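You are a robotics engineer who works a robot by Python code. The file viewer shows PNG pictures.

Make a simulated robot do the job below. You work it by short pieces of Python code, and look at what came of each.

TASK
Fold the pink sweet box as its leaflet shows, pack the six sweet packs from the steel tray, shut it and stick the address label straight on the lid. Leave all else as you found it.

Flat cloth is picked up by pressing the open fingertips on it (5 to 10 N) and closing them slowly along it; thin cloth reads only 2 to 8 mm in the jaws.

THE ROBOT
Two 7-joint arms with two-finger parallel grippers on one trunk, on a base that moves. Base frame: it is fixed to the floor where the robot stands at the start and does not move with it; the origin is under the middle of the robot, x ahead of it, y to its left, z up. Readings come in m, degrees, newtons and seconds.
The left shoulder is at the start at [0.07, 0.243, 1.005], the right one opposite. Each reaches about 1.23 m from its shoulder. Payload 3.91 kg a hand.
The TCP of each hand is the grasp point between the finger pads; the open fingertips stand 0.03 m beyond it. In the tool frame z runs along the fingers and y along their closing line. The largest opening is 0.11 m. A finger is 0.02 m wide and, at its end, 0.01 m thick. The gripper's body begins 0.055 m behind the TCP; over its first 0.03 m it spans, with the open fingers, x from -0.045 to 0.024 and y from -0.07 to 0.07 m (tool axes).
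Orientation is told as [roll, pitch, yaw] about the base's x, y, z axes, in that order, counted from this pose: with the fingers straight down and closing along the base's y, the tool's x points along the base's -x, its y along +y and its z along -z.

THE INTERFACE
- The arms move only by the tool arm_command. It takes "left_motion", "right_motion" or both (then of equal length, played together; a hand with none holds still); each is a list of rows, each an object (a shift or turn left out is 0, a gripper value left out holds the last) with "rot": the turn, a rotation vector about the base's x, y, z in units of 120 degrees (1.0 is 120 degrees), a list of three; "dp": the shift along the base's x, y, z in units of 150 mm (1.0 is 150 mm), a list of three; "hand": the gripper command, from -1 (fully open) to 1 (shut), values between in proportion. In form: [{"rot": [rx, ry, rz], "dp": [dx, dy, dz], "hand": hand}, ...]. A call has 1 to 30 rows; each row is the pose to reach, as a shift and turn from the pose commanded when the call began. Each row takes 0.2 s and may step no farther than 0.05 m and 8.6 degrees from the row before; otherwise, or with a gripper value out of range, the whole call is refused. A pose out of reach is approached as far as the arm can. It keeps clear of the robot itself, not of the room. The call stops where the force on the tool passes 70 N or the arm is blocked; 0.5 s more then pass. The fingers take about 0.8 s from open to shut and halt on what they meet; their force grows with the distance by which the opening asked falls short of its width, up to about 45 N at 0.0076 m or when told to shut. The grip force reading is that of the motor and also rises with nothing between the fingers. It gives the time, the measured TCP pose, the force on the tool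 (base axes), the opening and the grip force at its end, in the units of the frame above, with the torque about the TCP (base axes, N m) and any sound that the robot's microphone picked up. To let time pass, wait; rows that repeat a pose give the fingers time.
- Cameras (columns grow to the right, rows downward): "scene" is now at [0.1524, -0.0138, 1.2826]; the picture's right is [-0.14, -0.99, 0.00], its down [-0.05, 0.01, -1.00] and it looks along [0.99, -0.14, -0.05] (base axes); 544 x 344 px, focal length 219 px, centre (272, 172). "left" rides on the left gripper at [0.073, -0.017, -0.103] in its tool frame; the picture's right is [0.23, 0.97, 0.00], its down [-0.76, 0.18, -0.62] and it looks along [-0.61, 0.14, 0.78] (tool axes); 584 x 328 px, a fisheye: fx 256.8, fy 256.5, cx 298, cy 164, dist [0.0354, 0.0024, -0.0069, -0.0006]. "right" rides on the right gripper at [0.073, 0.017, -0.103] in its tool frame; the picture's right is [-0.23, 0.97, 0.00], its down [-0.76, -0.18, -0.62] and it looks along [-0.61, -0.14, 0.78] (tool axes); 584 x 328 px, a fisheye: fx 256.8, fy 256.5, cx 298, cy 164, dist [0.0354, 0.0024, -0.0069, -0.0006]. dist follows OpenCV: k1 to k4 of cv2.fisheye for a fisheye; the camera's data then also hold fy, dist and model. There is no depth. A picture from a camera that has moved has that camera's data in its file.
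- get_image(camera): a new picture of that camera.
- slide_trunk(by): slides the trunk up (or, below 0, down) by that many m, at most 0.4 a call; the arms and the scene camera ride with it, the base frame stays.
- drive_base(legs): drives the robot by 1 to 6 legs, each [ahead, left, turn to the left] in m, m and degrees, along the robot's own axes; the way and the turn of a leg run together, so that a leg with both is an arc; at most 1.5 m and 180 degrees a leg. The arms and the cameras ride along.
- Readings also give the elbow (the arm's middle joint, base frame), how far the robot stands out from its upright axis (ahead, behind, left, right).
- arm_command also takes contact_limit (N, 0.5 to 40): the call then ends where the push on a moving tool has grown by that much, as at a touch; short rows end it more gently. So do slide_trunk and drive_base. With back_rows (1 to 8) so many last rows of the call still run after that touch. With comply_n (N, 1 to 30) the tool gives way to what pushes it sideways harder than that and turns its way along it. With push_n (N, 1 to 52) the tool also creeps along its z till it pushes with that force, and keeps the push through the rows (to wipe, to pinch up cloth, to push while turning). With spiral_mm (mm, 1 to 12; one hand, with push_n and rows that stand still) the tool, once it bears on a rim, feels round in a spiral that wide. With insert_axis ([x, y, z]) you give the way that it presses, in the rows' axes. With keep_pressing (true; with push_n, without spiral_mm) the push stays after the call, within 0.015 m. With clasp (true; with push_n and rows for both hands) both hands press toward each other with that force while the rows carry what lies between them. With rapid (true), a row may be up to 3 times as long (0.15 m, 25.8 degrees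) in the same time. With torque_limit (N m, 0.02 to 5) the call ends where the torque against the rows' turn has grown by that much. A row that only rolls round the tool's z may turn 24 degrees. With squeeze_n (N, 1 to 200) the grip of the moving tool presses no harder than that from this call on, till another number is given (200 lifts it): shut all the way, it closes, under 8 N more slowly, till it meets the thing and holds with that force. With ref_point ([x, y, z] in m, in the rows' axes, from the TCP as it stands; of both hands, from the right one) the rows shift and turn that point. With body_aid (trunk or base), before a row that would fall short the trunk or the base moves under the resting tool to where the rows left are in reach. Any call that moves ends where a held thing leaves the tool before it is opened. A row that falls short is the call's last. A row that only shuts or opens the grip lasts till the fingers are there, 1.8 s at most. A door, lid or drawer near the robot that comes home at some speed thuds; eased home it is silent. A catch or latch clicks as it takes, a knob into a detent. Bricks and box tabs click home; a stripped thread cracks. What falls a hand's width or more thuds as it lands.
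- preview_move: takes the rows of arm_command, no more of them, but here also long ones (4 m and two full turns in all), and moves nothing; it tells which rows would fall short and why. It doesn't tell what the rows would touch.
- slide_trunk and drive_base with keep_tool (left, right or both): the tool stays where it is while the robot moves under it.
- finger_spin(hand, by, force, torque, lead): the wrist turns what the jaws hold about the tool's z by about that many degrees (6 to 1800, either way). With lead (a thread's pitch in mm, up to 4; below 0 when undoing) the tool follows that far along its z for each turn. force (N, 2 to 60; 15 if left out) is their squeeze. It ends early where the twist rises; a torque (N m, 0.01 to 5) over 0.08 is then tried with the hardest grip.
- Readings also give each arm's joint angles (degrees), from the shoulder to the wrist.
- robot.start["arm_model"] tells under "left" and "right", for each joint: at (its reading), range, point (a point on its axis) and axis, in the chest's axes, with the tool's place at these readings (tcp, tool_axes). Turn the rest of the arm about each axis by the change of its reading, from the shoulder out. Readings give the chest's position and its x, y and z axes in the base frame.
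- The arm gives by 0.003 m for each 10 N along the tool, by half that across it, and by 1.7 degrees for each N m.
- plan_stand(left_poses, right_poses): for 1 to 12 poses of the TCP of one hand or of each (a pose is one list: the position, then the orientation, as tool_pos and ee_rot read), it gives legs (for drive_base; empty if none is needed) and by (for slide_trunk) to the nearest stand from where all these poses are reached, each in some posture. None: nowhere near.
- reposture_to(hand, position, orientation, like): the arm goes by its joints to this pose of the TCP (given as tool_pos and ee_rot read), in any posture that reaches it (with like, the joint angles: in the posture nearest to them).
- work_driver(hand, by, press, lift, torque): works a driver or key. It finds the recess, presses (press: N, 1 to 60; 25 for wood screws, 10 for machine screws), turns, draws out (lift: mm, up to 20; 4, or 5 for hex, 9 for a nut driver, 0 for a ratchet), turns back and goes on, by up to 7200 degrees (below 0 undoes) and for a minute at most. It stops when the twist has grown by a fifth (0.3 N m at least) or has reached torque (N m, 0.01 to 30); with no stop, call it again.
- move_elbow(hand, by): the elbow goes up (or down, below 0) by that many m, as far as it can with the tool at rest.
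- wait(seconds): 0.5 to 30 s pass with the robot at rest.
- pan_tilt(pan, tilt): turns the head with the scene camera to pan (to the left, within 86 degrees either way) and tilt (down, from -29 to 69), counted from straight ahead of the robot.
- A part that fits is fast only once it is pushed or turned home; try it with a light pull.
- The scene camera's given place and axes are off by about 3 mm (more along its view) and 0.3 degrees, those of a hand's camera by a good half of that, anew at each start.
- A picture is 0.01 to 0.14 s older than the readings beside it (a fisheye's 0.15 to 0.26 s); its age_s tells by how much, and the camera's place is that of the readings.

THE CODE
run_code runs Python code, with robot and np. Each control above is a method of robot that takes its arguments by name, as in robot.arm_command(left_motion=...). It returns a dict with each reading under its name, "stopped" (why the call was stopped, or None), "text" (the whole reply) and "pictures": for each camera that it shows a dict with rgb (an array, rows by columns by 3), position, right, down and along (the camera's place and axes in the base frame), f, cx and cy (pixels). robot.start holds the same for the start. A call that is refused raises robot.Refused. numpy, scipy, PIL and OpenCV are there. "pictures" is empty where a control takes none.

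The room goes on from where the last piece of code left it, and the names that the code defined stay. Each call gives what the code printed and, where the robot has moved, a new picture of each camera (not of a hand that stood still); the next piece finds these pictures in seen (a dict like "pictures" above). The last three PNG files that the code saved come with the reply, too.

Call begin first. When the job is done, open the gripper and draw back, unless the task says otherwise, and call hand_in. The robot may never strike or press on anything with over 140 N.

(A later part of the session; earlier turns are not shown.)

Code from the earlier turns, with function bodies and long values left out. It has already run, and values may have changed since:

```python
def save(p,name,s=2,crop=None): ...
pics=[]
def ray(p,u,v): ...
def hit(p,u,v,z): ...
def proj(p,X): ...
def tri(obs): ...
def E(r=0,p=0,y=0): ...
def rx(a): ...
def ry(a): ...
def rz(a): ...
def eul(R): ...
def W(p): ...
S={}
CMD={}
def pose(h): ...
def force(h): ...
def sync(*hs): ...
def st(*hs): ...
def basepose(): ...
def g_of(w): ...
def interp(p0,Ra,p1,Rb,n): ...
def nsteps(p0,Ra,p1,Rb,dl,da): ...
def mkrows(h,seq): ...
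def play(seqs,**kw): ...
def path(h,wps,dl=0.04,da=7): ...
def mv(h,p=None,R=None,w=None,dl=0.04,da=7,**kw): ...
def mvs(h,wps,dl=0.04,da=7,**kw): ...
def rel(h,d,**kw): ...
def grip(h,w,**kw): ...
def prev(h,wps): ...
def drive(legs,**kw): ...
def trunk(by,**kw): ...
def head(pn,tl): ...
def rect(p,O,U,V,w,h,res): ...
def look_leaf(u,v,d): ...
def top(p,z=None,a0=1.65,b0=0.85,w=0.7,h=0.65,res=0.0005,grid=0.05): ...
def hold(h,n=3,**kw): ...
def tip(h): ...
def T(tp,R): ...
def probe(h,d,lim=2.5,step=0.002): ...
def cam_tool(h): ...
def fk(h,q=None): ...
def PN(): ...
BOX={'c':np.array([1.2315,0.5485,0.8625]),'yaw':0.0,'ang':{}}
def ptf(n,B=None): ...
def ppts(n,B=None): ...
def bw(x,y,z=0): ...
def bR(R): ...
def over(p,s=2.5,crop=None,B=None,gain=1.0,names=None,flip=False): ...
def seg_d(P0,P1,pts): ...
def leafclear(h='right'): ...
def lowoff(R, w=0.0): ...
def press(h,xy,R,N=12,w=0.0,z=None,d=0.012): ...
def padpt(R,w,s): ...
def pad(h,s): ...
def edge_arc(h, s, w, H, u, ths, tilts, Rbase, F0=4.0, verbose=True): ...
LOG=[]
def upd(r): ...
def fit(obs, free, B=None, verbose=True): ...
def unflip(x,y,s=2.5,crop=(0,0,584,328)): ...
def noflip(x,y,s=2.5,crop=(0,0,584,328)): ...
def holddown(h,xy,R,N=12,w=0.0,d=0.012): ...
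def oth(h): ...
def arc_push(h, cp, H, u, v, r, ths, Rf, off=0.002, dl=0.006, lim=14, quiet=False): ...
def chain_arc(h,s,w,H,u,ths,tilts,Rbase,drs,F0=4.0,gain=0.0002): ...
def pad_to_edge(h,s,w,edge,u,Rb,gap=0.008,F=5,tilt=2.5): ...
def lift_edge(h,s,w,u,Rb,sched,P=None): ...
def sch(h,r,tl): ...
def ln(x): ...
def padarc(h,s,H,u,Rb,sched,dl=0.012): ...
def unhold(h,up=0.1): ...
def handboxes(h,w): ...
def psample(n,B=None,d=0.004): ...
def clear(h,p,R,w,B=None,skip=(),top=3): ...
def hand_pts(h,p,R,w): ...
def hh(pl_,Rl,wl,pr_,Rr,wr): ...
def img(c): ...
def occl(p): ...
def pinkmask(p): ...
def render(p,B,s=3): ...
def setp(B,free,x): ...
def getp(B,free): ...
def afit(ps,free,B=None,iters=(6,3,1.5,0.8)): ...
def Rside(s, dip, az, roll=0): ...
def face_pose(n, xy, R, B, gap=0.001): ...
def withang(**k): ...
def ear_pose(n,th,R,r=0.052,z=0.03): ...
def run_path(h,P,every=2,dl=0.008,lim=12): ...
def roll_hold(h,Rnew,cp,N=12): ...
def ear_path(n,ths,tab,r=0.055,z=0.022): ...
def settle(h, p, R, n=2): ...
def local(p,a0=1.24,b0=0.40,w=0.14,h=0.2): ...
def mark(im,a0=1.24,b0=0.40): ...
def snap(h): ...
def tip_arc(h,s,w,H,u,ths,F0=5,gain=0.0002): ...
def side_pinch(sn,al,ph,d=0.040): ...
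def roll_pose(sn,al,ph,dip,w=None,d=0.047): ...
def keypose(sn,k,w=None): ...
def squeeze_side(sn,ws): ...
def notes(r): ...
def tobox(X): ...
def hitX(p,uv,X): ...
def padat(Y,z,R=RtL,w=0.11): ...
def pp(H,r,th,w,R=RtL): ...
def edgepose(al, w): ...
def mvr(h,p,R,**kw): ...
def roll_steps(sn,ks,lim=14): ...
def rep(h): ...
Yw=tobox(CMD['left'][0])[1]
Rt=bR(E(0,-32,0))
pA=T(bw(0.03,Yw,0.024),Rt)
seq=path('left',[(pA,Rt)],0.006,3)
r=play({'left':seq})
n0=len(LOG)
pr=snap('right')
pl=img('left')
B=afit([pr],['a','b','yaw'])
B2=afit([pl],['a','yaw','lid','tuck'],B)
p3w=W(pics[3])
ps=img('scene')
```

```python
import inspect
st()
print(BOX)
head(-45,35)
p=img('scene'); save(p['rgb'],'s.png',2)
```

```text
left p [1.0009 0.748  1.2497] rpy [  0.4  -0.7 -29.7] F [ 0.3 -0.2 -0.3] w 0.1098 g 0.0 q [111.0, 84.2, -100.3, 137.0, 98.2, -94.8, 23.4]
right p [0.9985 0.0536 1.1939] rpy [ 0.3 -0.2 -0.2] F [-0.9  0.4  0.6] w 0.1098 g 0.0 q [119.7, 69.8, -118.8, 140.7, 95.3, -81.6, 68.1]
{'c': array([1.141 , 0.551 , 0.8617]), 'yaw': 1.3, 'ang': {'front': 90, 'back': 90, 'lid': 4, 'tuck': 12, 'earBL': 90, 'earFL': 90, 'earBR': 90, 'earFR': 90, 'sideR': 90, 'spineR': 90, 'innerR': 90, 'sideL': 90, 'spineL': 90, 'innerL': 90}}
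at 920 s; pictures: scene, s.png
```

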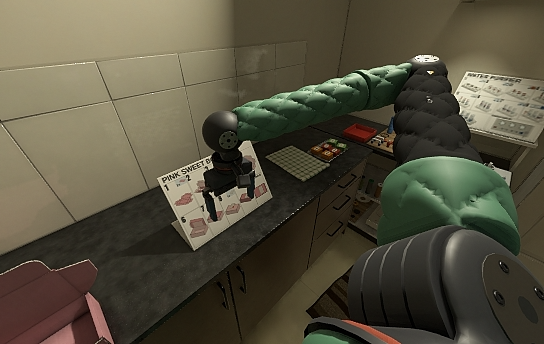

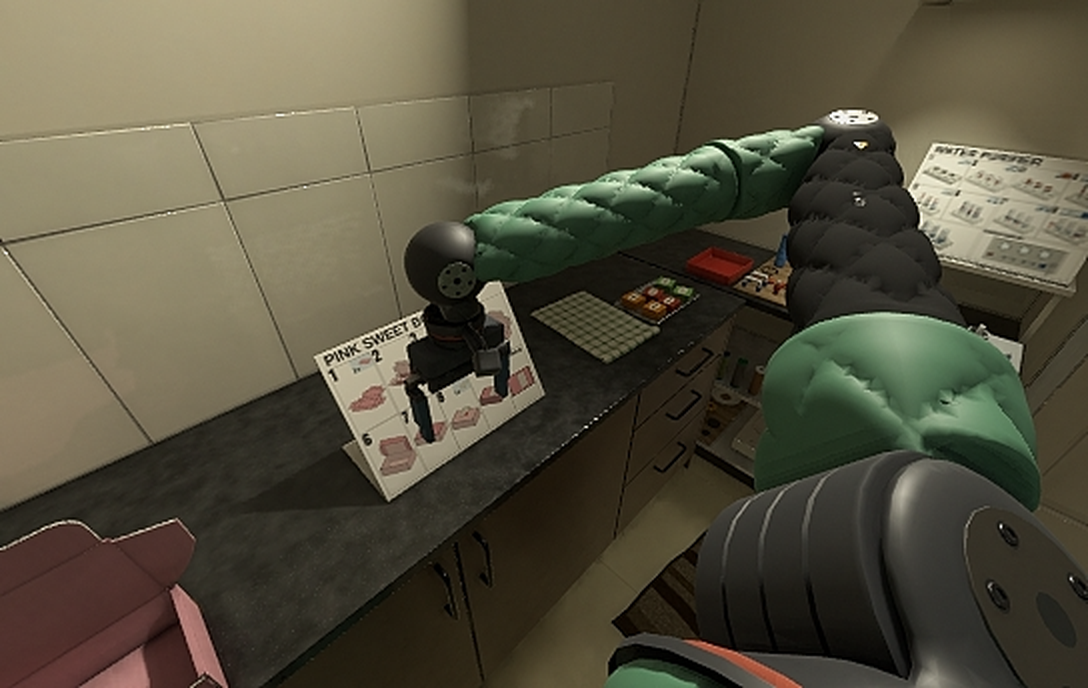

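```python
print(basepose())
sync('left'); sync('right')
play({'left':path('left',[([0.97,0.80,1.33],E(0,0,-30),None)])})
mv('right',[0.99,-0.05,1.25],E())
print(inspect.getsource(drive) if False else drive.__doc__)
drive([[0.0,-0.385,0]])
print(basepose()); st(); print(S.get('text','')[:1500] if isinstance(S,dict) else '')
head(-50,40)
p=img('scene'); save(p['rgb'],'s.png',2)
```

```text
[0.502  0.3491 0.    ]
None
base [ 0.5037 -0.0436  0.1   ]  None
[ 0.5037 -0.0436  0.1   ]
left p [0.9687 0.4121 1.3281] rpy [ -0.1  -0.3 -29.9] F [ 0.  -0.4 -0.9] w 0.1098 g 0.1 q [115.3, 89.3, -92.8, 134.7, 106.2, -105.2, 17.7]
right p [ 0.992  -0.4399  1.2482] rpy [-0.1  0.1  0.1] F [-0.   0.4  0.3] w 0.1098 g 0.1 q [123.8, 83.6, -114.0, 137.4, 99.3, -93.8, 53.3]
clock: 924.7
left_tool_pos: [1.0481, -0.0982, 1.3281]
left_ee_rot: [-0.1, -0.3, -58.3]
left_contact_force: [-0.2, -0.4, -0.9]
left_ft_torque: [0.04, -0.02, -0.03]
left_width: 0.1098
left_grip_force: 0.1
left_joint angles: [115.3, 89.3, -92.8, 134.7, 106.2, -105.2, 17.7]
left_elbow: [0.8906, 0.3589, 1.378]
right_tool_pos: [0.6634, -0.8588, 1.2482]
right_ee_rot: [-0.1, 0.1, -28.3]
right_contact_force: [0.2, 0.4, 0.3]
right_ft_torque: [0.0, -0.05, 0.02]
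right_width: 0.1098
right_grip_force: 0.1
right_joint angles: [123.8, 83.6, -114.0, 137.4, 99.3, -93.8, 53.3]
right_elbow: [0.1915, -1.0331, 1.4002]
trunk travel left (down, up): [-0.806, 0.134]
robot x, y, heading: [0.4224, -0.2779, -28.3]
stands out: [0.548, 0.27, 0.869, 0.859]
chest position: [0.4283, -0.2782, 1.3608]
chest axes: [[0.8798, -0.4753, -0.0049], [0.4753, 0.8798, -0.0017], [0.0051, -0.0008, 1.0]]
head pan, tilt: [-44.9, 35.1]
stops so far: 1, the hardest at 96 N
at 926 s; pictures: scene, right, left, s.png
```

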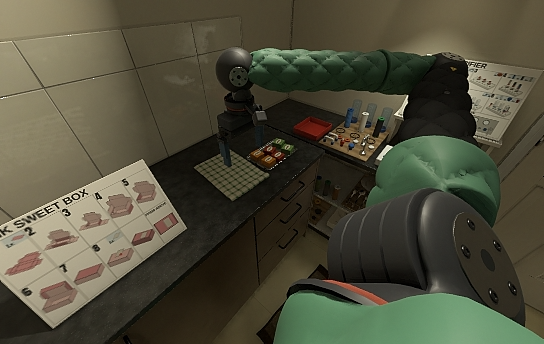

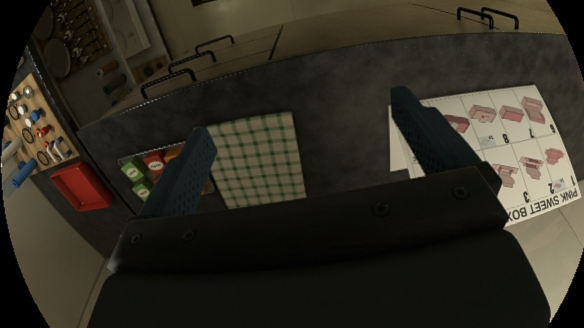

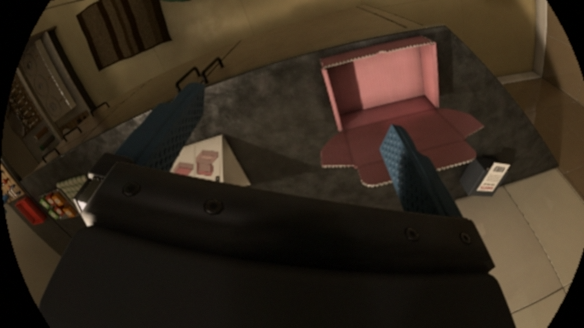

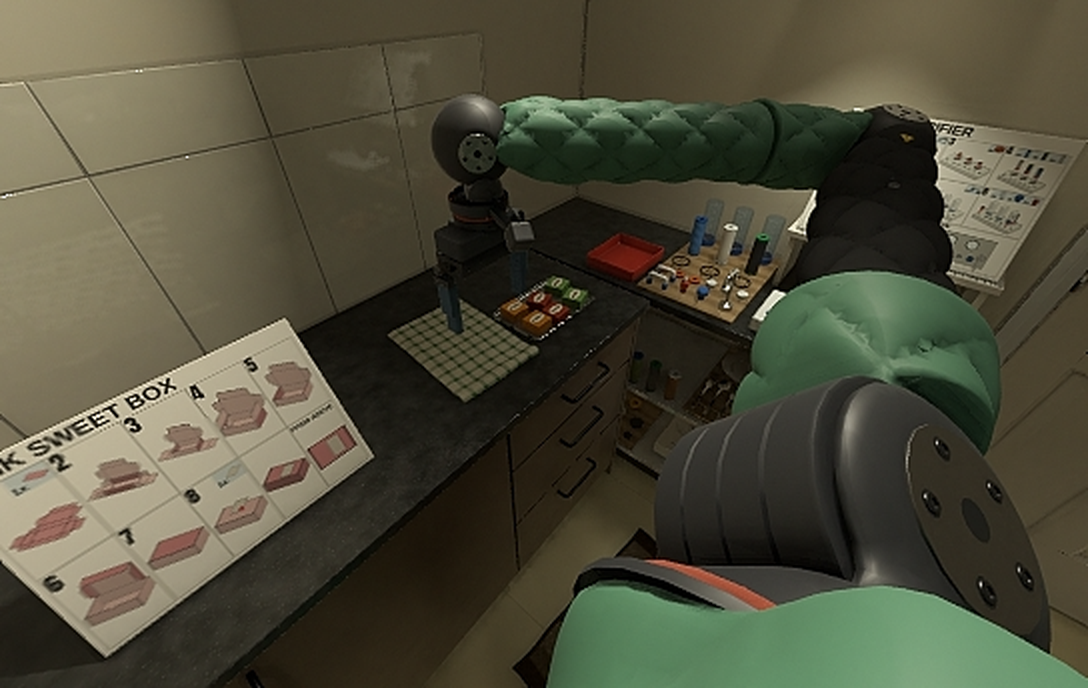

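```python
drive([[0.15,0.008,0]])
print(basepose()); sync('left'); sync('right')
print(prev('right',[([1.30,-0.875,1.10],E(),None)]))
mv('right',[1.30,-0.875,1.10],E())
st(); print(leafclear('right'))
pA=snap('right'); save(pA['rgb'],'r.png',2.5)
save(top(pA,z=0.90,a0=1.42,b0=-0.68,w=0.40,h=0.32,res=0.0004,grid=0.02),'t.png',1)
```

```text
base [ 0.6522 -0.0334  0.3   ]  None
[ 0.6522 -0.0334  0.3   ]
every row is in reach
None
left p [1.1187 0.4179 1.33  ] rpy [ -0.1   0.  -29.7] F [-0.2 -0.6 -0.2] w 0.1098 g 0.0 q [115.3, 89.5, -92.7, 134.8, 106.3, -105.3, 17.6]
right p [ 1.3042 -0.8748  1.0976] rpy [0.1 0.2 0.1] F [-0.5 -0.7  1. ] w 0.1098 g 0.2 q [102.4, 85.4, -110.9, 82.9, 92.1, -81.5, -2.8]
0.583
at 932 s; pictures: scene, right, left, r.png, t.png
```

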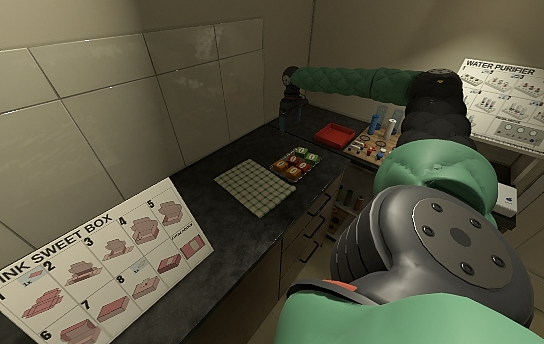

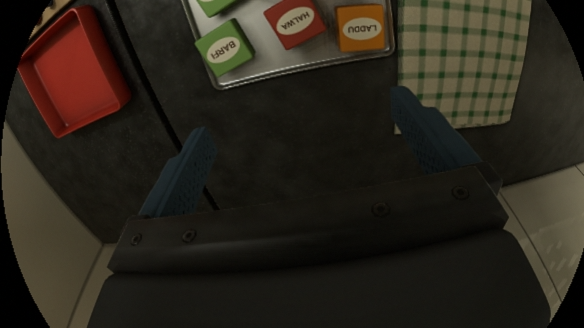

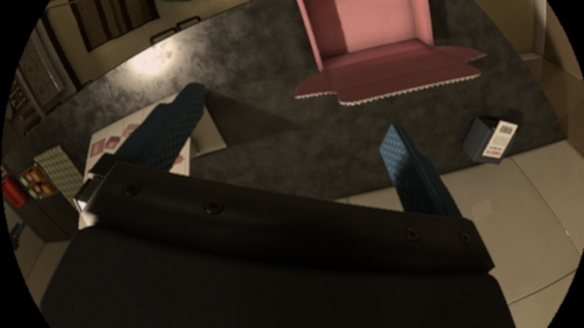

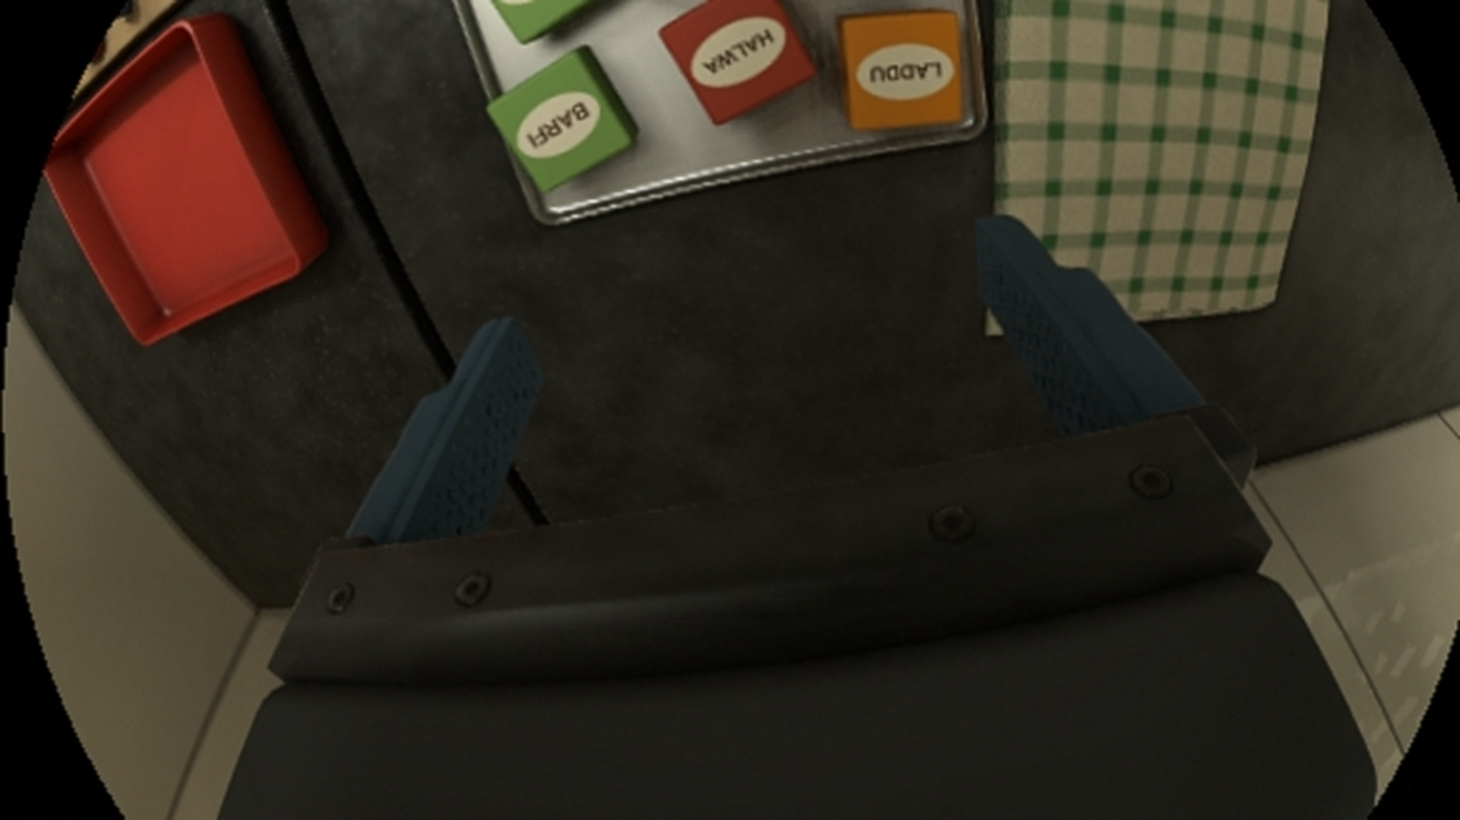

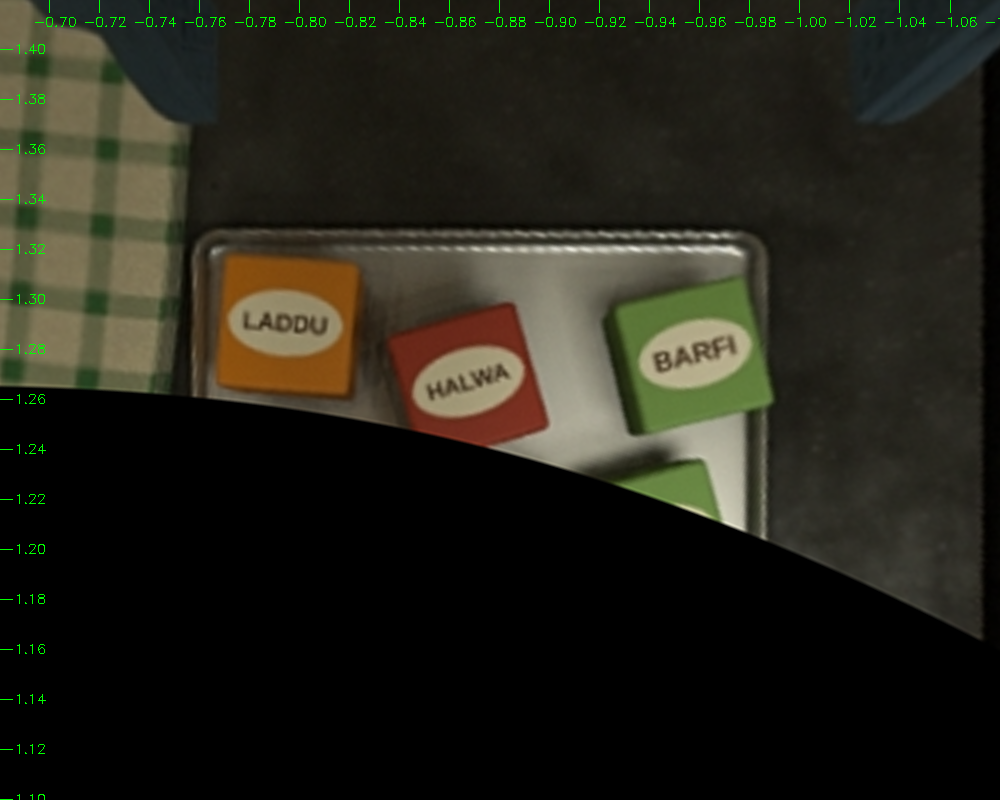

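```python
mv('right',[1.19,-0.80,1.06],E())
pB=snap('right')
mv('right',[1.19,-0.93,1.06],E())
pC=snap('right')
save(pB['rgb'],'r.png',2.5)
save(top(pB,z=0.90,a0=1.36,b0=-0.72,w=0.30,h=0.24,res=0.0003,grid=0.02),'t.png',1)
save(top(pC,z=0.90,a0=1.36,b0=-0.72,w=0.30,h=0.24,res=0.0003,grid=0.02),'t2.png',1)
print(pA['position'],pB['position'],pC['position'])
```

```text
[ 1.2332 -0.8555  1.2023] [ 1.1226 -0.784   1.1651] [ 1.1222 -0.9117  1.1624]
at 937 s; pictures: scene, right, r.png, t.png, t2.png
```

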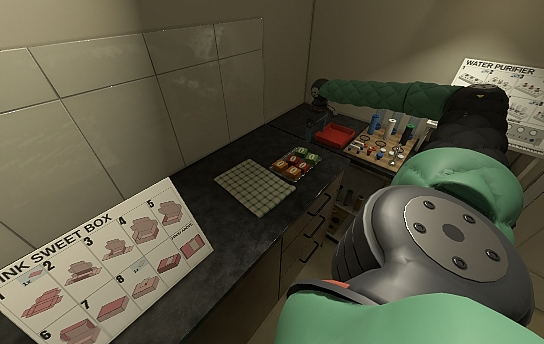

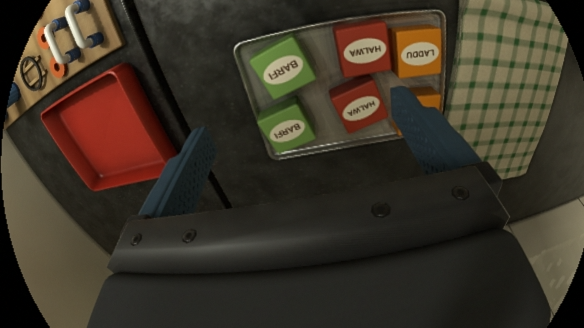

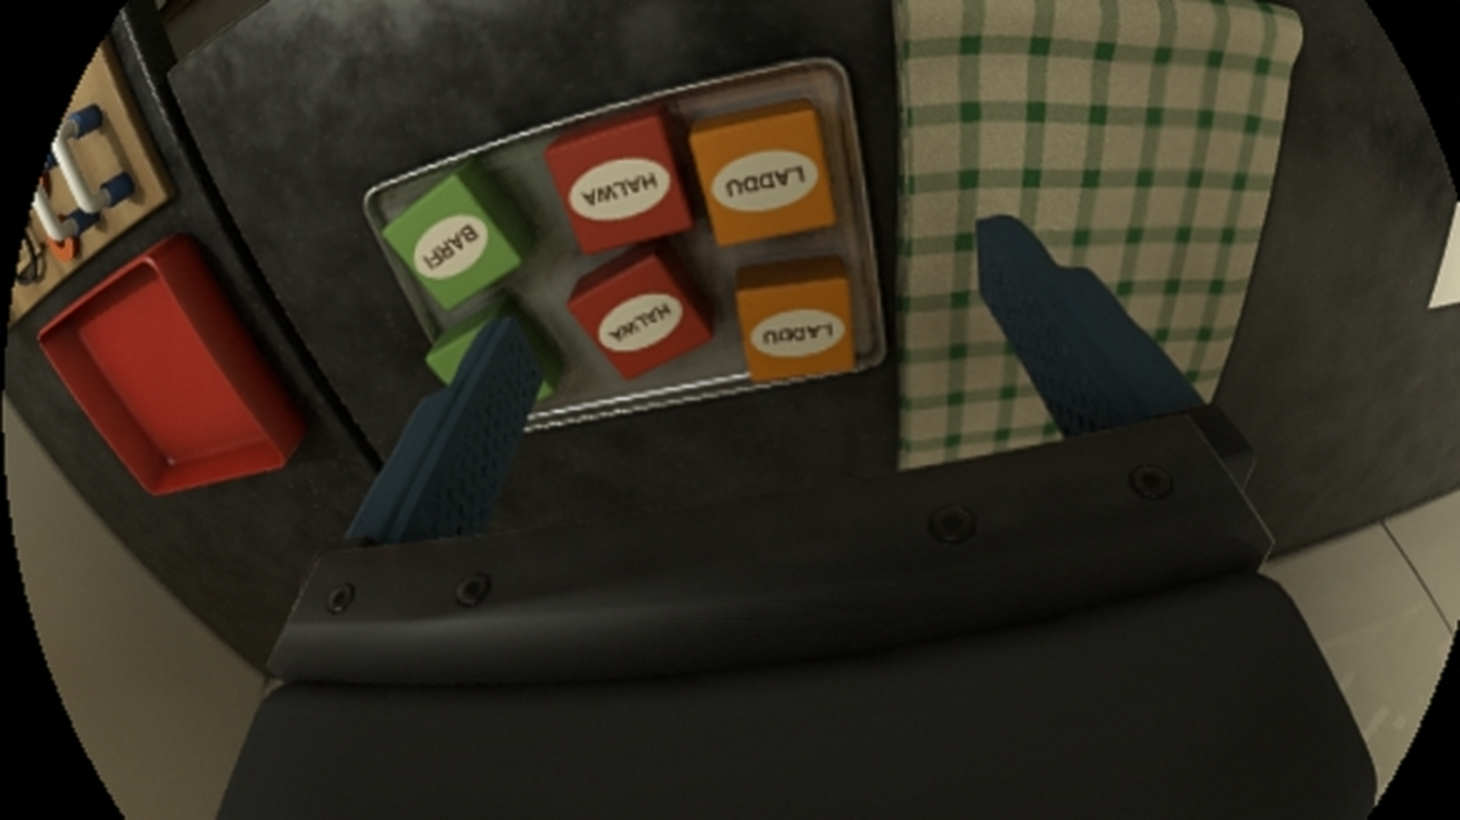

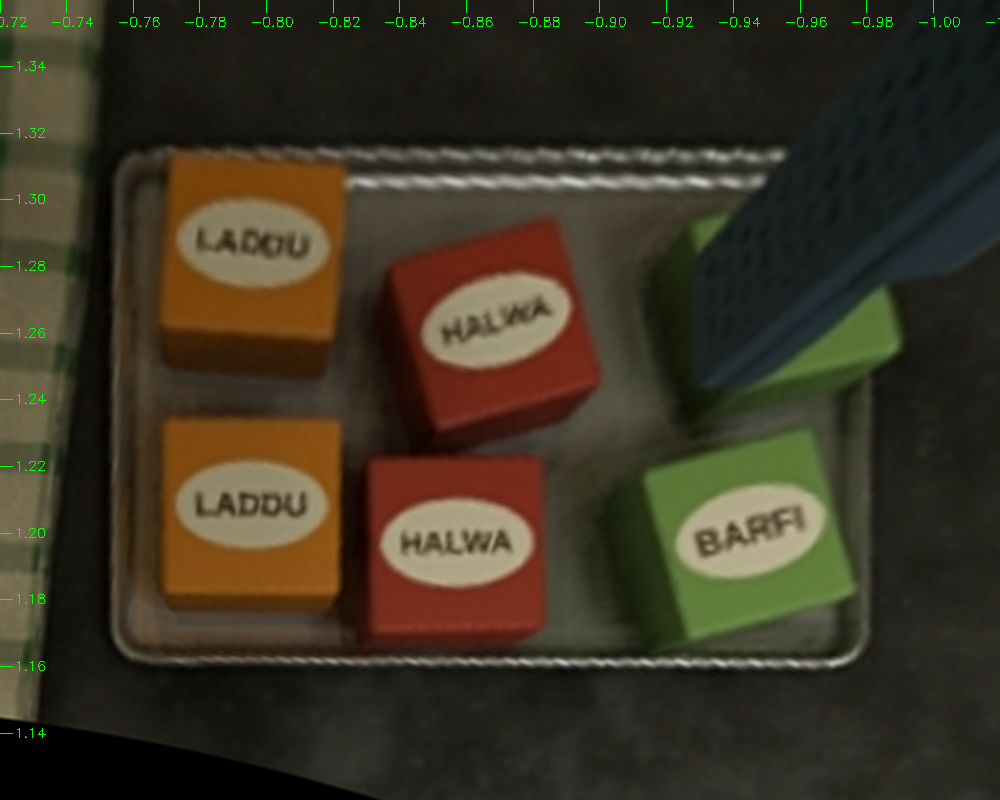

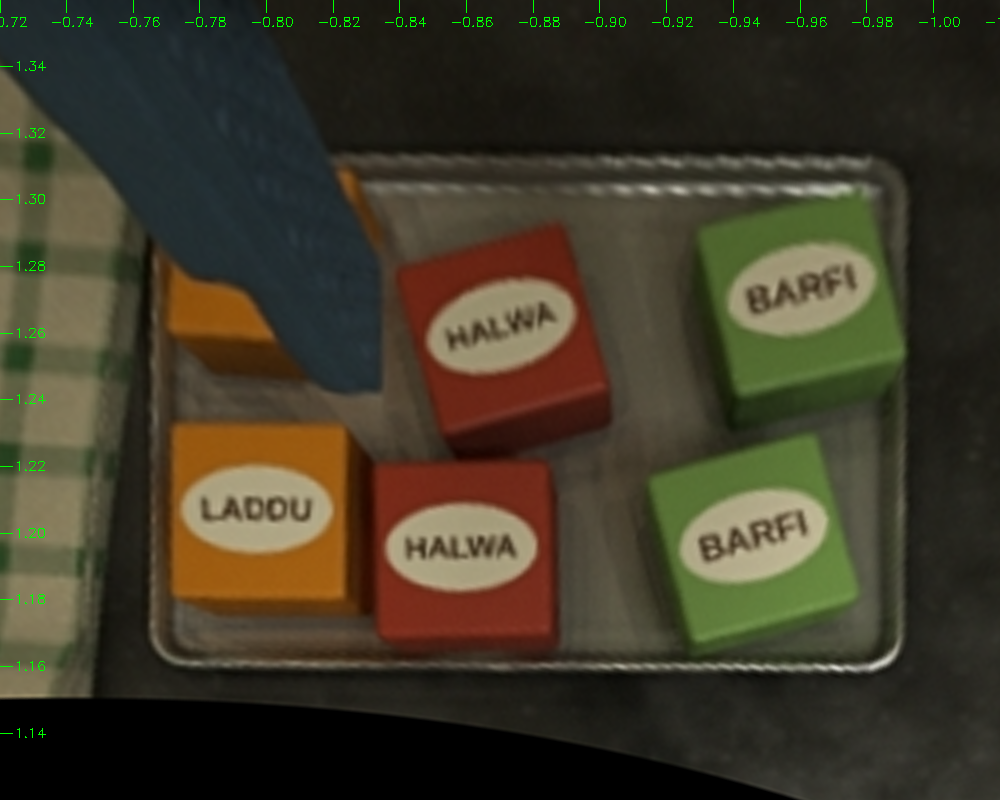

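```python
import dis
import cv2
PK={'O1':[1.2085,-0.796,0],'O2':[1.289,-0.796,-4.5],'R1':[1.1975,-0.8575,0.4],'R2':[1.2652,-0.8695,16.3],'G1':[1.2005,-0.9465,14.8],'G2':[1.276,-0.960,13.7]}
ZT=0.896; PIT=-20
for X in (0.036,-0.029):
  for pit in (-10,-20,-25,-30):
    R=bR(E(0,pit,0)); tp=bw(X+0.003,0.067,0.015)
    print(X,pit,clear('right',T(tp,R),R,0.058,top=4))
def packover(p,items,s=2.5,crop=None,h=0.033,col=(0,255,255)):
    im=cv2.resize(p['rgb'],None,fx=s,fy=s,interpolation=cv2.INTER_CUBIC).copy()
    for (a,b,y,z) in items:
        C=[np.array([a,b,z])+rz(y)@np.array([sx*0.027,sy*0.027,0]) for sx,sy in((1,1),(1,-1),(-1,-1),(-1,1))]
        for i in range(4):
            pts=np.array([proj(p,C[i]+(C[(i+1)%4]-C[i])*t) for t in np.linspace(0,1,8)]).reshape(-1,2)
            cv2.polylines(im,[np.round((pts+0.5)*s-0.5).astype(np.int32)],False,col,1)
    return im
def hover(n,w=0.07,dz=0.04):
    a,b,y=PK[n]; R=E(0,PIT,y); tp=np.array([a,b,0.877])+rz(y)@np.array([0.003,0,0])
    mvs('right',[(T(tp+[0,0,dz+0.05],R),R,w),(T(tp+[0,0,dz],R),R,w)])
    settle('right',T(tp+[0,0,dz],R),R)
    p=snap('right')
    im=packover(p,[(*PK[k],ZT) for k in PK])
    save(im[::-1,::-1].copy(),'r.png',1)
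    return p
pH=hover('G2'); st(); print(tip('right'))
```

```text
0.036 -10 [(1, 'ball', 'tuck'), (2, 'fing+1', 'spineL'), (3, 'fing+1', 'innerL'), (5, 'body', 'dustL')]
0.036 -20 [(2, 'fing+1', 'spineL'), (2, 'fing+1', 'innerL'), (6, 'tip+1', 'innerL'), (8, 'fing+1', 'earBL')]
0.036 -25 [(2, 'fing+1', 'spineL'), (2, 'fing+1', 'innerL'), (6, 'tip+1', 'innerL'), (8, 'fing+1', 'earBL')]
0.036 -30 [(2, 'fing+1', 'spineL'), (2, 'fing+1', 'innerL'), (6, 'tip+1', 'innerL'), (8, 'body', 'spineL')]
-0.029 -10 [(3, 'fing+1', 'spineL'), (3, 'fing+1', 'innerL'), (7, 'tip+1', 'innerL'), (8, 'fing+1', 'earFL')]
-0.029 -20 [(2, 'fing+1', 'spineL'), (2, 'fing+1', 'innerL'), (6, 'tip+1', 'innerL'), (8, 'fing+1', 'earFL')]
-0.029 -25 [(2, 'fing+1', 'spineL'), (2, 'fing+1', 'innerL'), (6, 'tip+1', 'innerL'), (8, 'fing+1', 'earFL')]
-0.029 -30 [(2, 'fing+1', 'spineL'), (2, 'fing+1', 'innerL'), (6, 'fing-1', 'front'), (6, 'fing+1', 'front')]
left p [1.1188 0.4174 1.33  ] rpy [ -0.1  -0.1 -29.7] F [-0.5  0.3 -0.6] w 0.1098 g 0.0 q [115.3, 89.4, -92.6, 134.6, 106.3, -105.3, 17.6]
right p [ 1.2691 -0.9615  0.9454] rpy [ -0.1 -19.8  13.7] F [-0.3  0.4 -1.3] w 0.0696 g 0.0 q [87.1, 88.1, -114.1, 73.9, 111.0, -47.2, -37.0]
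[ 1.279  -0.9591  0.9172]
at 943 s; pictures: scene, right, r.png
```

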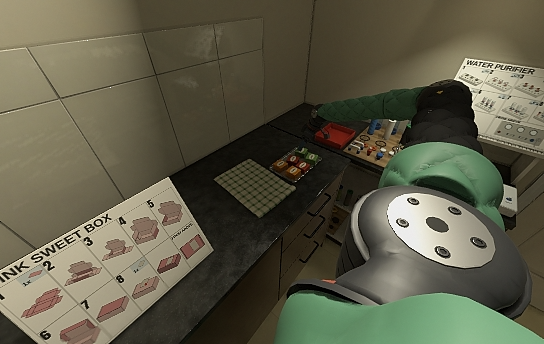

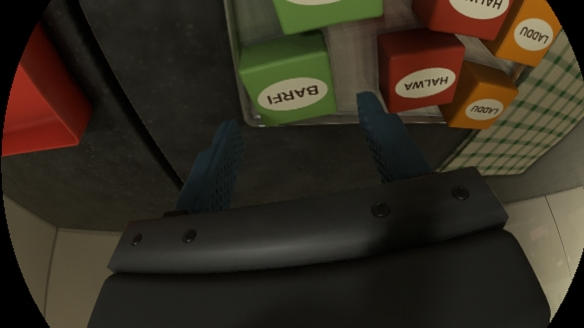

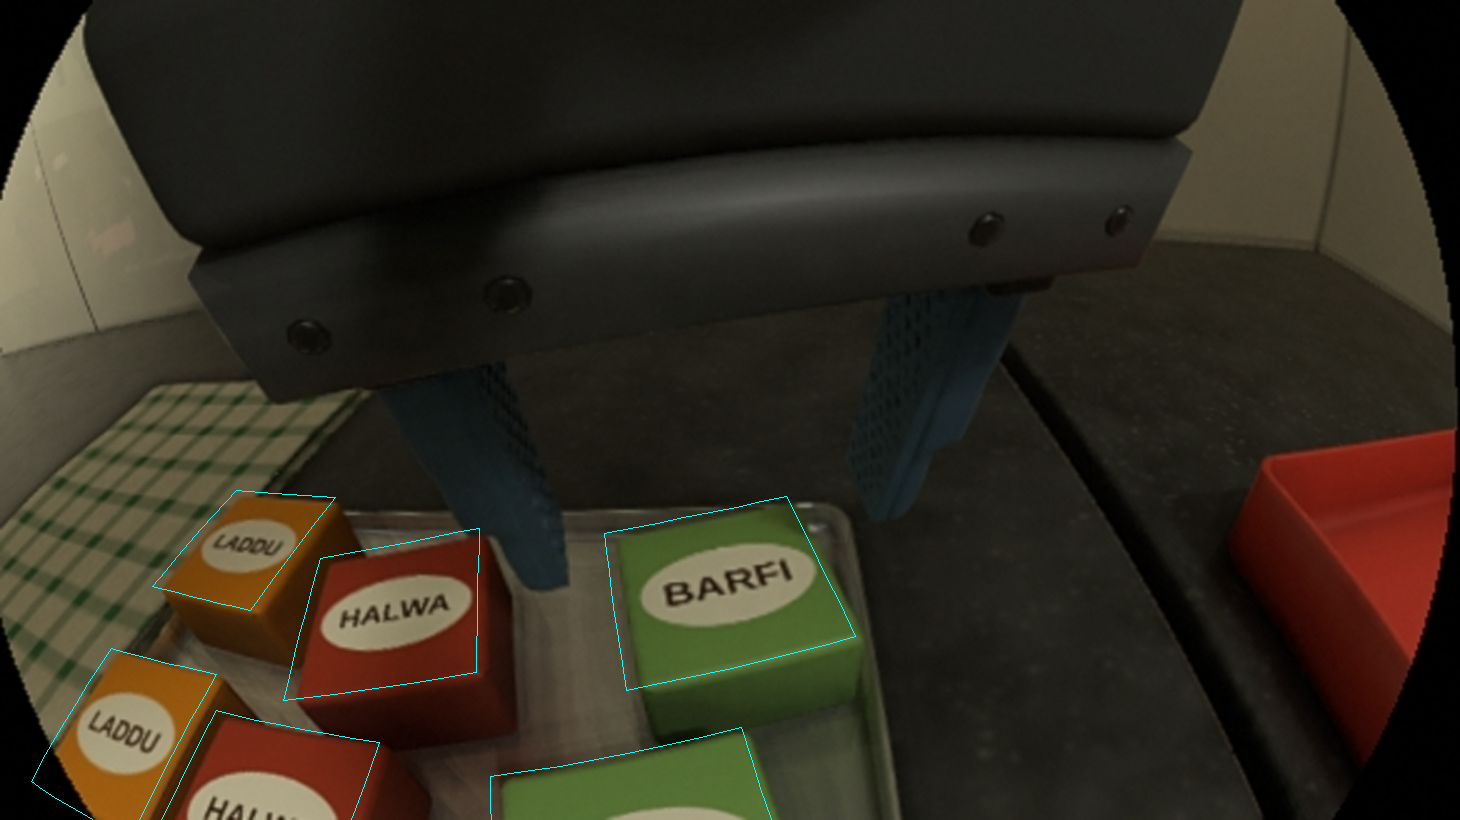

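```python
for k in PK: PK[k][0]-=0.001; PK[k][1]-=0.002
def take(n,w=0.07,sq=15,up=0.10):
    a,b,y=PK[n]; R=E(0,PIT,y); tp=np.array([a,b,0.877])+rz(y)@np.array([0.003,0,0])
    mv('right',T(tp+[0,0,0.03],R),R,w)
    mv('right',T(tp,R),R,w,dl=0.005,contact_limit=3)
    t=tip('right'); print('down',t,force('right'),S['stopped'])
    if t[2]>0.881: print('BLOCKED'); return False
    grip('right',0.0,squeeze_n=sq); hold('right',2)
    print('w',S['right_width'],'g',S['right_grip_force'],force('right'))
    rel('right',[0,0,0.02],dl=0.006); rel('right',[0,0,up-0.02],dl=0.025)
    hold('right',4); print('lifted w',S['right_width'],force('right'))
    return True
print(S.keys())
take('G2')
p=snap('right'); save(p['rgb'][::-1,::-1].copy(),'r.png',2)
```

```text
dict_keys(['stopped', 'text', 'clock', 'left_tool_pos', 'left_ee_rot', 'left_contact_force', 'left_ft_torque', 'left_width', 'left_grip_force', 'left_joint angles', 'left_elbow', 'right_tool_pos', 'right_ee_rot', 'right_contact_force', 'right_ft_torque', 'right_width', 'right_grip_force', 'right_joint angles', 'right_elbow', 'trunk travel left (down, up)', 'robot x, y, heading', 'stands out', 'chest position', 'chest axes', 'head pan, tilt', "right joints allow a turn about the tool's z of", "left joints allow a turn about the tool's z of", 'left_mean force', 'right_mean force', 'stopped in row 5 (right hand)', 'stopped in row 9 (left hand)', 'stopped in row 7 (left hand)', 'stopped in row 8 (right hand)', 'left_still pressing with', 'stopped in row 9 (right hand)', 'stops so far', 'stopped in row 4 (left hand)', 'stopped in row 8 (left hand)', 'stopped in row 7 (right hand)', 'right_still pressing with', 'stopped in row 6 (left hand)', 'left hand out of reach, approached as far as the arm can', 'stopped in row 2 (right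 hand)', 'stopped in row 3 (right hand)', 'stopped in row 6 (right hand)', 'heard', 'stopped in row 1 (left hand)'])
down [ 1.2791 -0.9615  0.8775] [-0.3519 -0.1902  0.    ] None
w 0.0545 g 13.2 [0.202  0.6776 0.5   ]
lifted w 0.0545 [-0.1094  0.6229 -0.5   ]
at 951 s; pictures: scene, right, r.png
```

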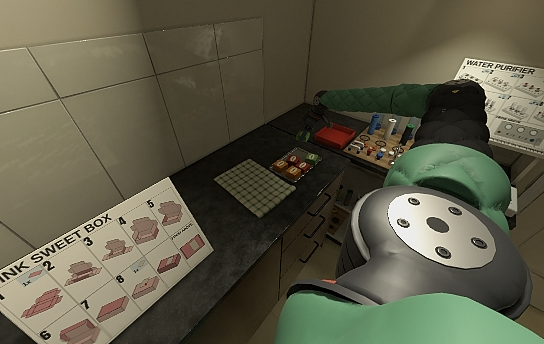

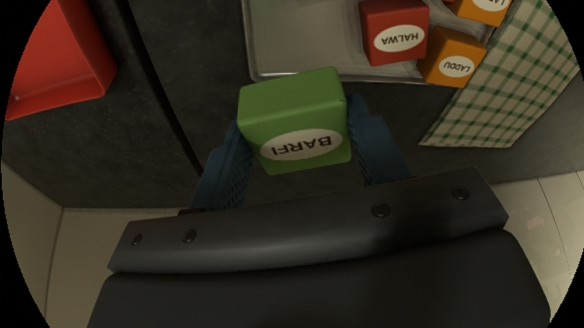

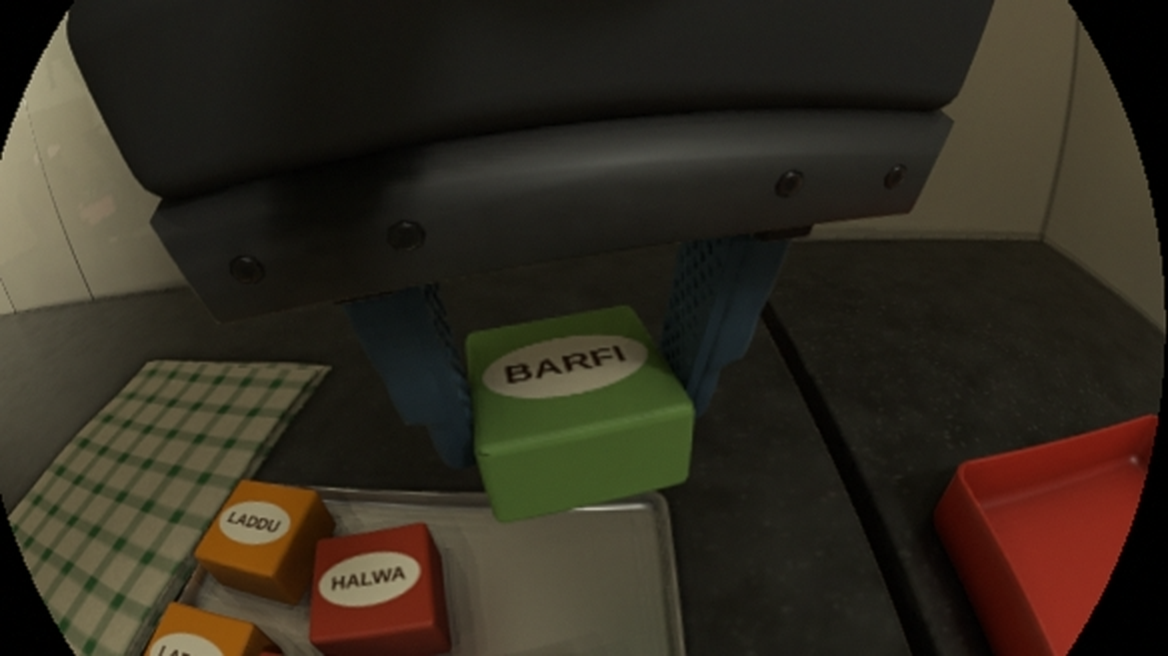

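```python
BT=np.array([0.652,-0.033]); BB=np.array([0.55,0.33])
def goto(xy):
    bp=basepose(); d=rz(-bp[2])@np.array([xy[0]-bp[0],xy[1]-bp[1],0])
    drive([[float(d[0]),float(d[1]),float(-bp[2])]]); sync('left'); sync('right')
RT=E(0,PIT,0)
bp=basepose()
mv('left',[bp[0]+0.42,bp[1]+0.55,1.30],E(0,0,-45))
mvs('right',[([1.24,-0.85,1.12],RT,None),([1.17,-0.55,1.15],RT,None)])
print(leafclear('right')); st()
goto(BB); st()
mvs('right',[([1.08,0.30,1.12],RT,None),([1.06,0.49,1.06],RT,None)])
print(leafclear('right')); st()
pR=snap('right'); pL=snap('left')
save(over(pR,flip=True),'r.png',1); save(over(pL,flip=True),'l.png',1)
```

```text
0.315
left p [1.0763 0.5162 1.2974] rpy [ -0.    0.2 -44.9] F [-0.   0.4  0.3] w 0.1098 g 0.1 q [116.2, 101.2, -94.6, 132.9, 101.1, -108.9, -11.3]
right p [ 1.1697 -0.5544  1.1549] rpy [ -0.1 -19.9   0.1] F [ 1.  -0.5 -0.6] w 0.0545 g 12.9 q [92.9, 99.4, -95.4, 135.2, 75.6, -72.5, 38.0]
base [0.5507 0.3211 0.1   ]  None
left p [0.9763 0.8713 1.299 ] rpy [ -0.1   0.3 -45. ] F [ 0.1 -0.5 -0.8] w 0.1098 g 0.0 q [116.2, 101.1, -94.6, 132.9, 101.1, -108.9, -11.2]
right p [ 1.0705 -0.1971  1.1534] rpy [ -0.  -19.9  -0. ] F [ 0.3 -0.8 -0.6] w 0.0545 g 13.5 q [92.9, 99.4, -95.4, 135.1, 75.6, -72.5, 38.0]
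>> right hand out of reach, approached as far as the arm can: row 6 (row 6: joint 4 at its end (1 is at the shoulder); short by 0.02 m and 0.0 degrees)
0.245
left p [0.9753 0.8749 1.2985] rpy [  0.    0.2 -44.8] F [ 0.6 -0.1  0.7] w 0.1098 g 0.0 q [116.3, 101.3, -94.4, 133.1, 101.1, -109.0, -11.3]
right p [1.0788 0.0134 1.1408] rpy [ -0.1 -20.    0.1] F [ 0.5  0.4 -1.4] w 0.0545 g 13.9 q [87.0, 76.5, -92.3, 144.4, 66.4, -80.4, 70.1]
at 965 s; pictures: scene, right, left, r.png, l.png
```

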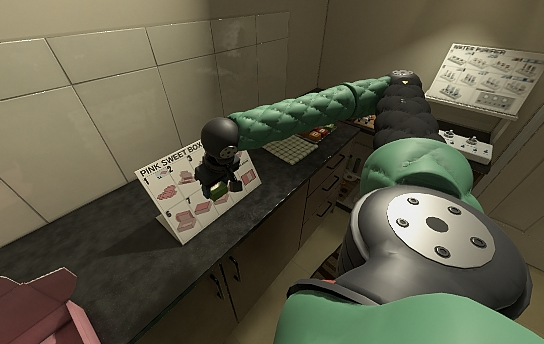

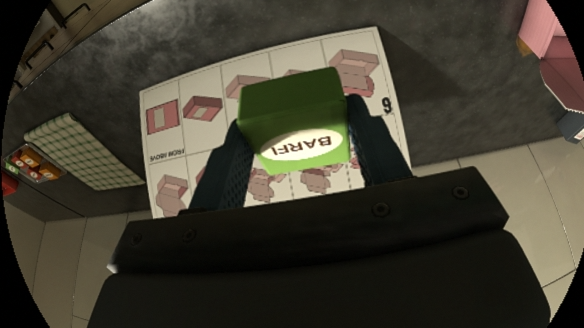

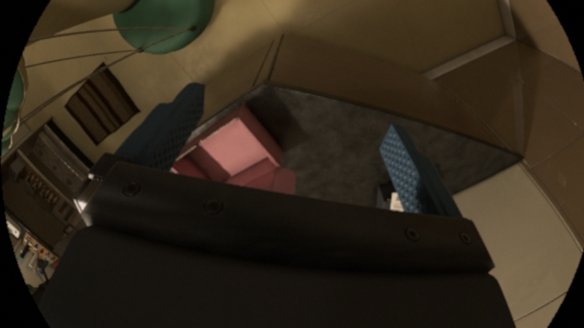

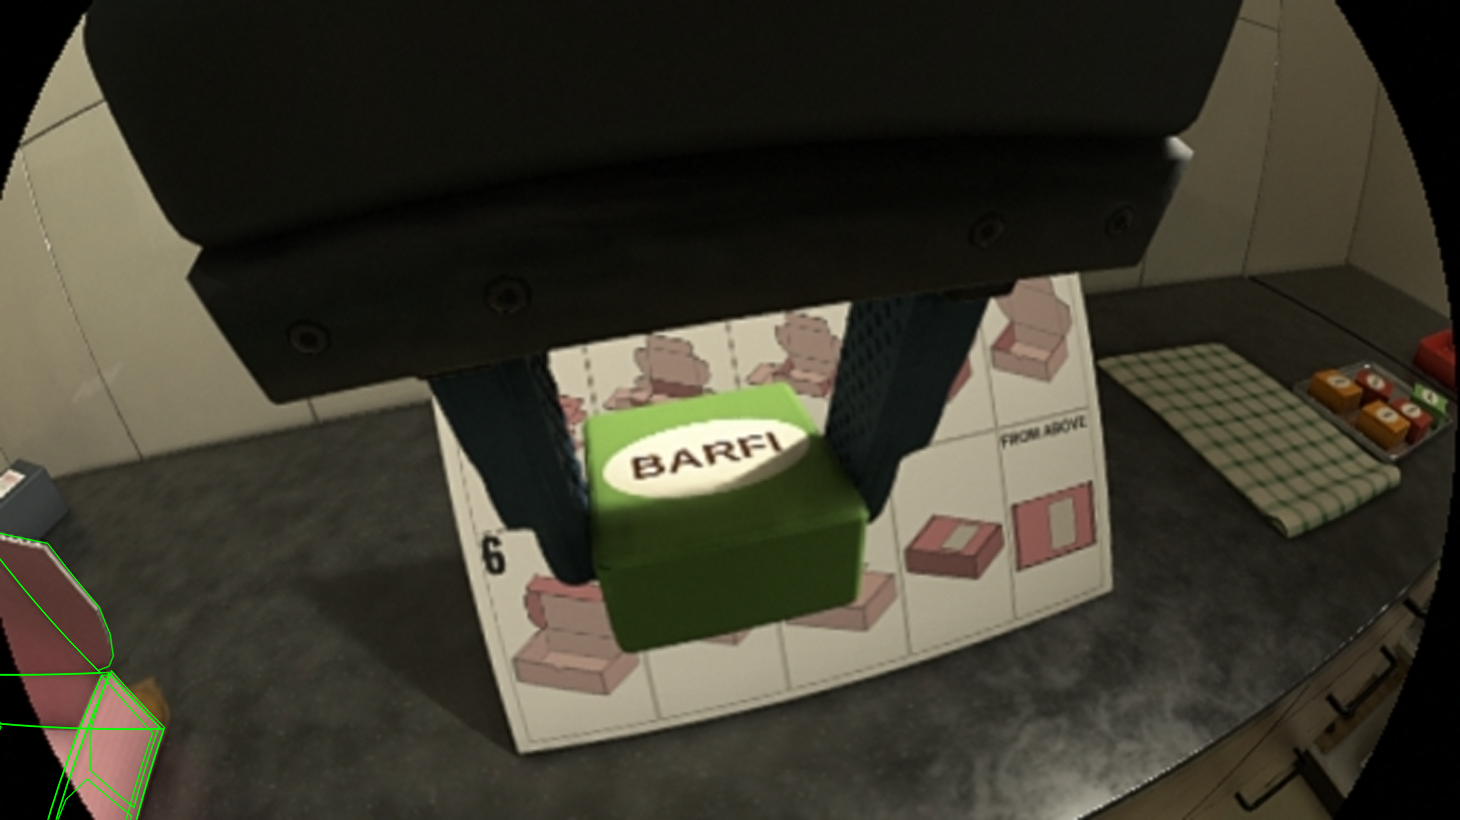

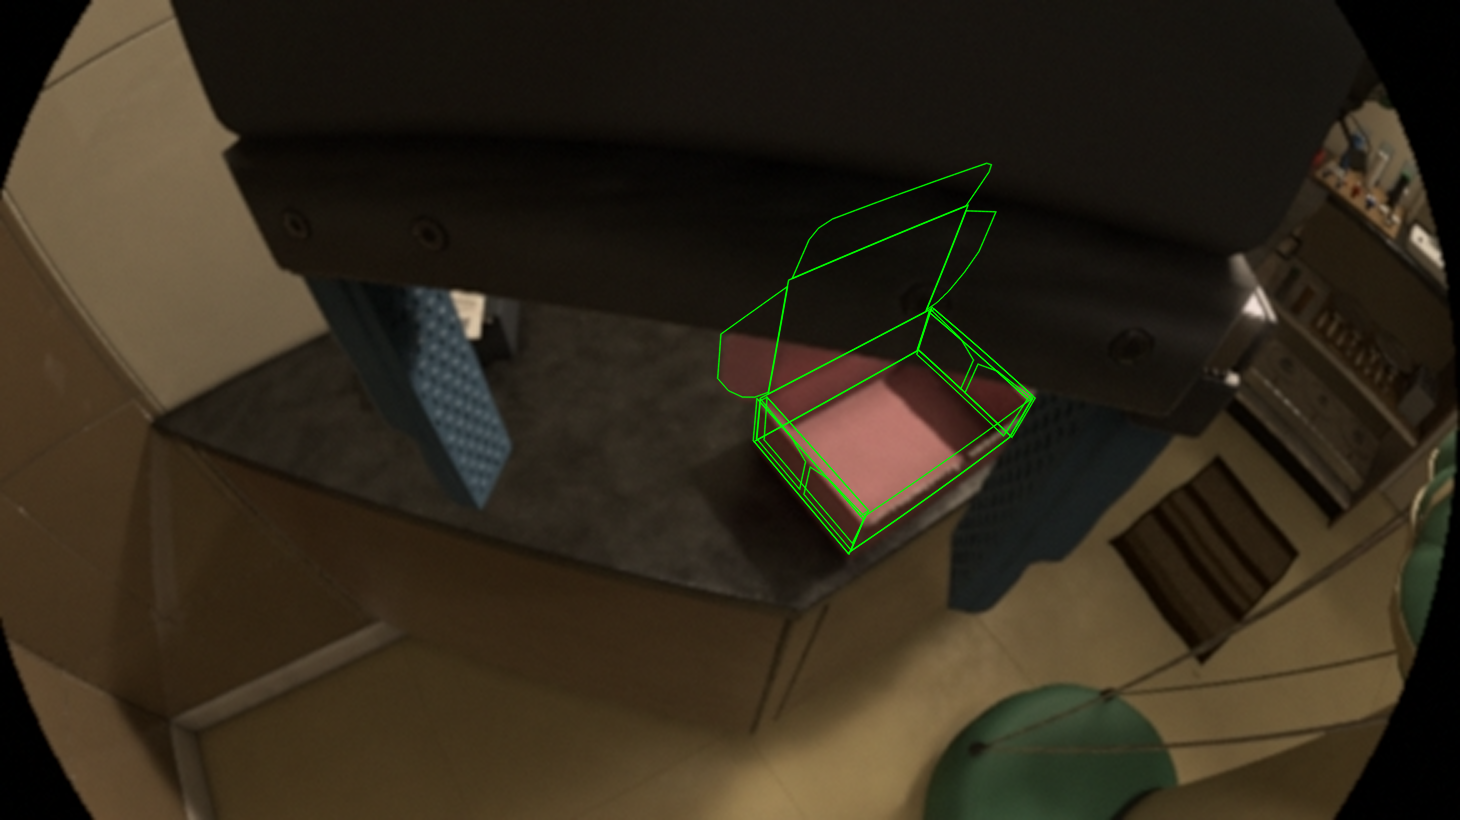

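```python
sync('right')
W_=[([1.135,0.05,1.11],RT,None),([1.125,0.28,1.09],RT,None),([1.075,0.50,1.04],RT,None)]
prev('right',W_)
mvs('right',W_)
print(leafclear('right')); st()
head(10,50)
mv('left',[1.02,0.86,1.22],E(0,-18,-55))
pR=snap('right'); pL=snap('left')
save(over(pR,flip=True),'r.png',1); save(over(pL,flip=True),'l.png',1)
```

```text
every row is in reach
0.239
left p [0.9765 0.8717 1.2995] rpy [ -0.    0.2 -44.9] F [-0.6  0.3 -0.1] w 0.1098 g 0.0 q [118.0, 100.8, -95.4, 133.9, 101.7, -109.6, -9.9]
right p [1.0702 0.5026 1.038 ] rpy [  0.1 -19.8  -0. ] F [ 0.1 -0.3 -1.2] w 0.0545 g 13.2 q [80.3, 10.2, -98.2, 121.3, 57.9, -94.0, 112.3]
at 973 s; pictures: scene, right, left, r.png, l.png
```

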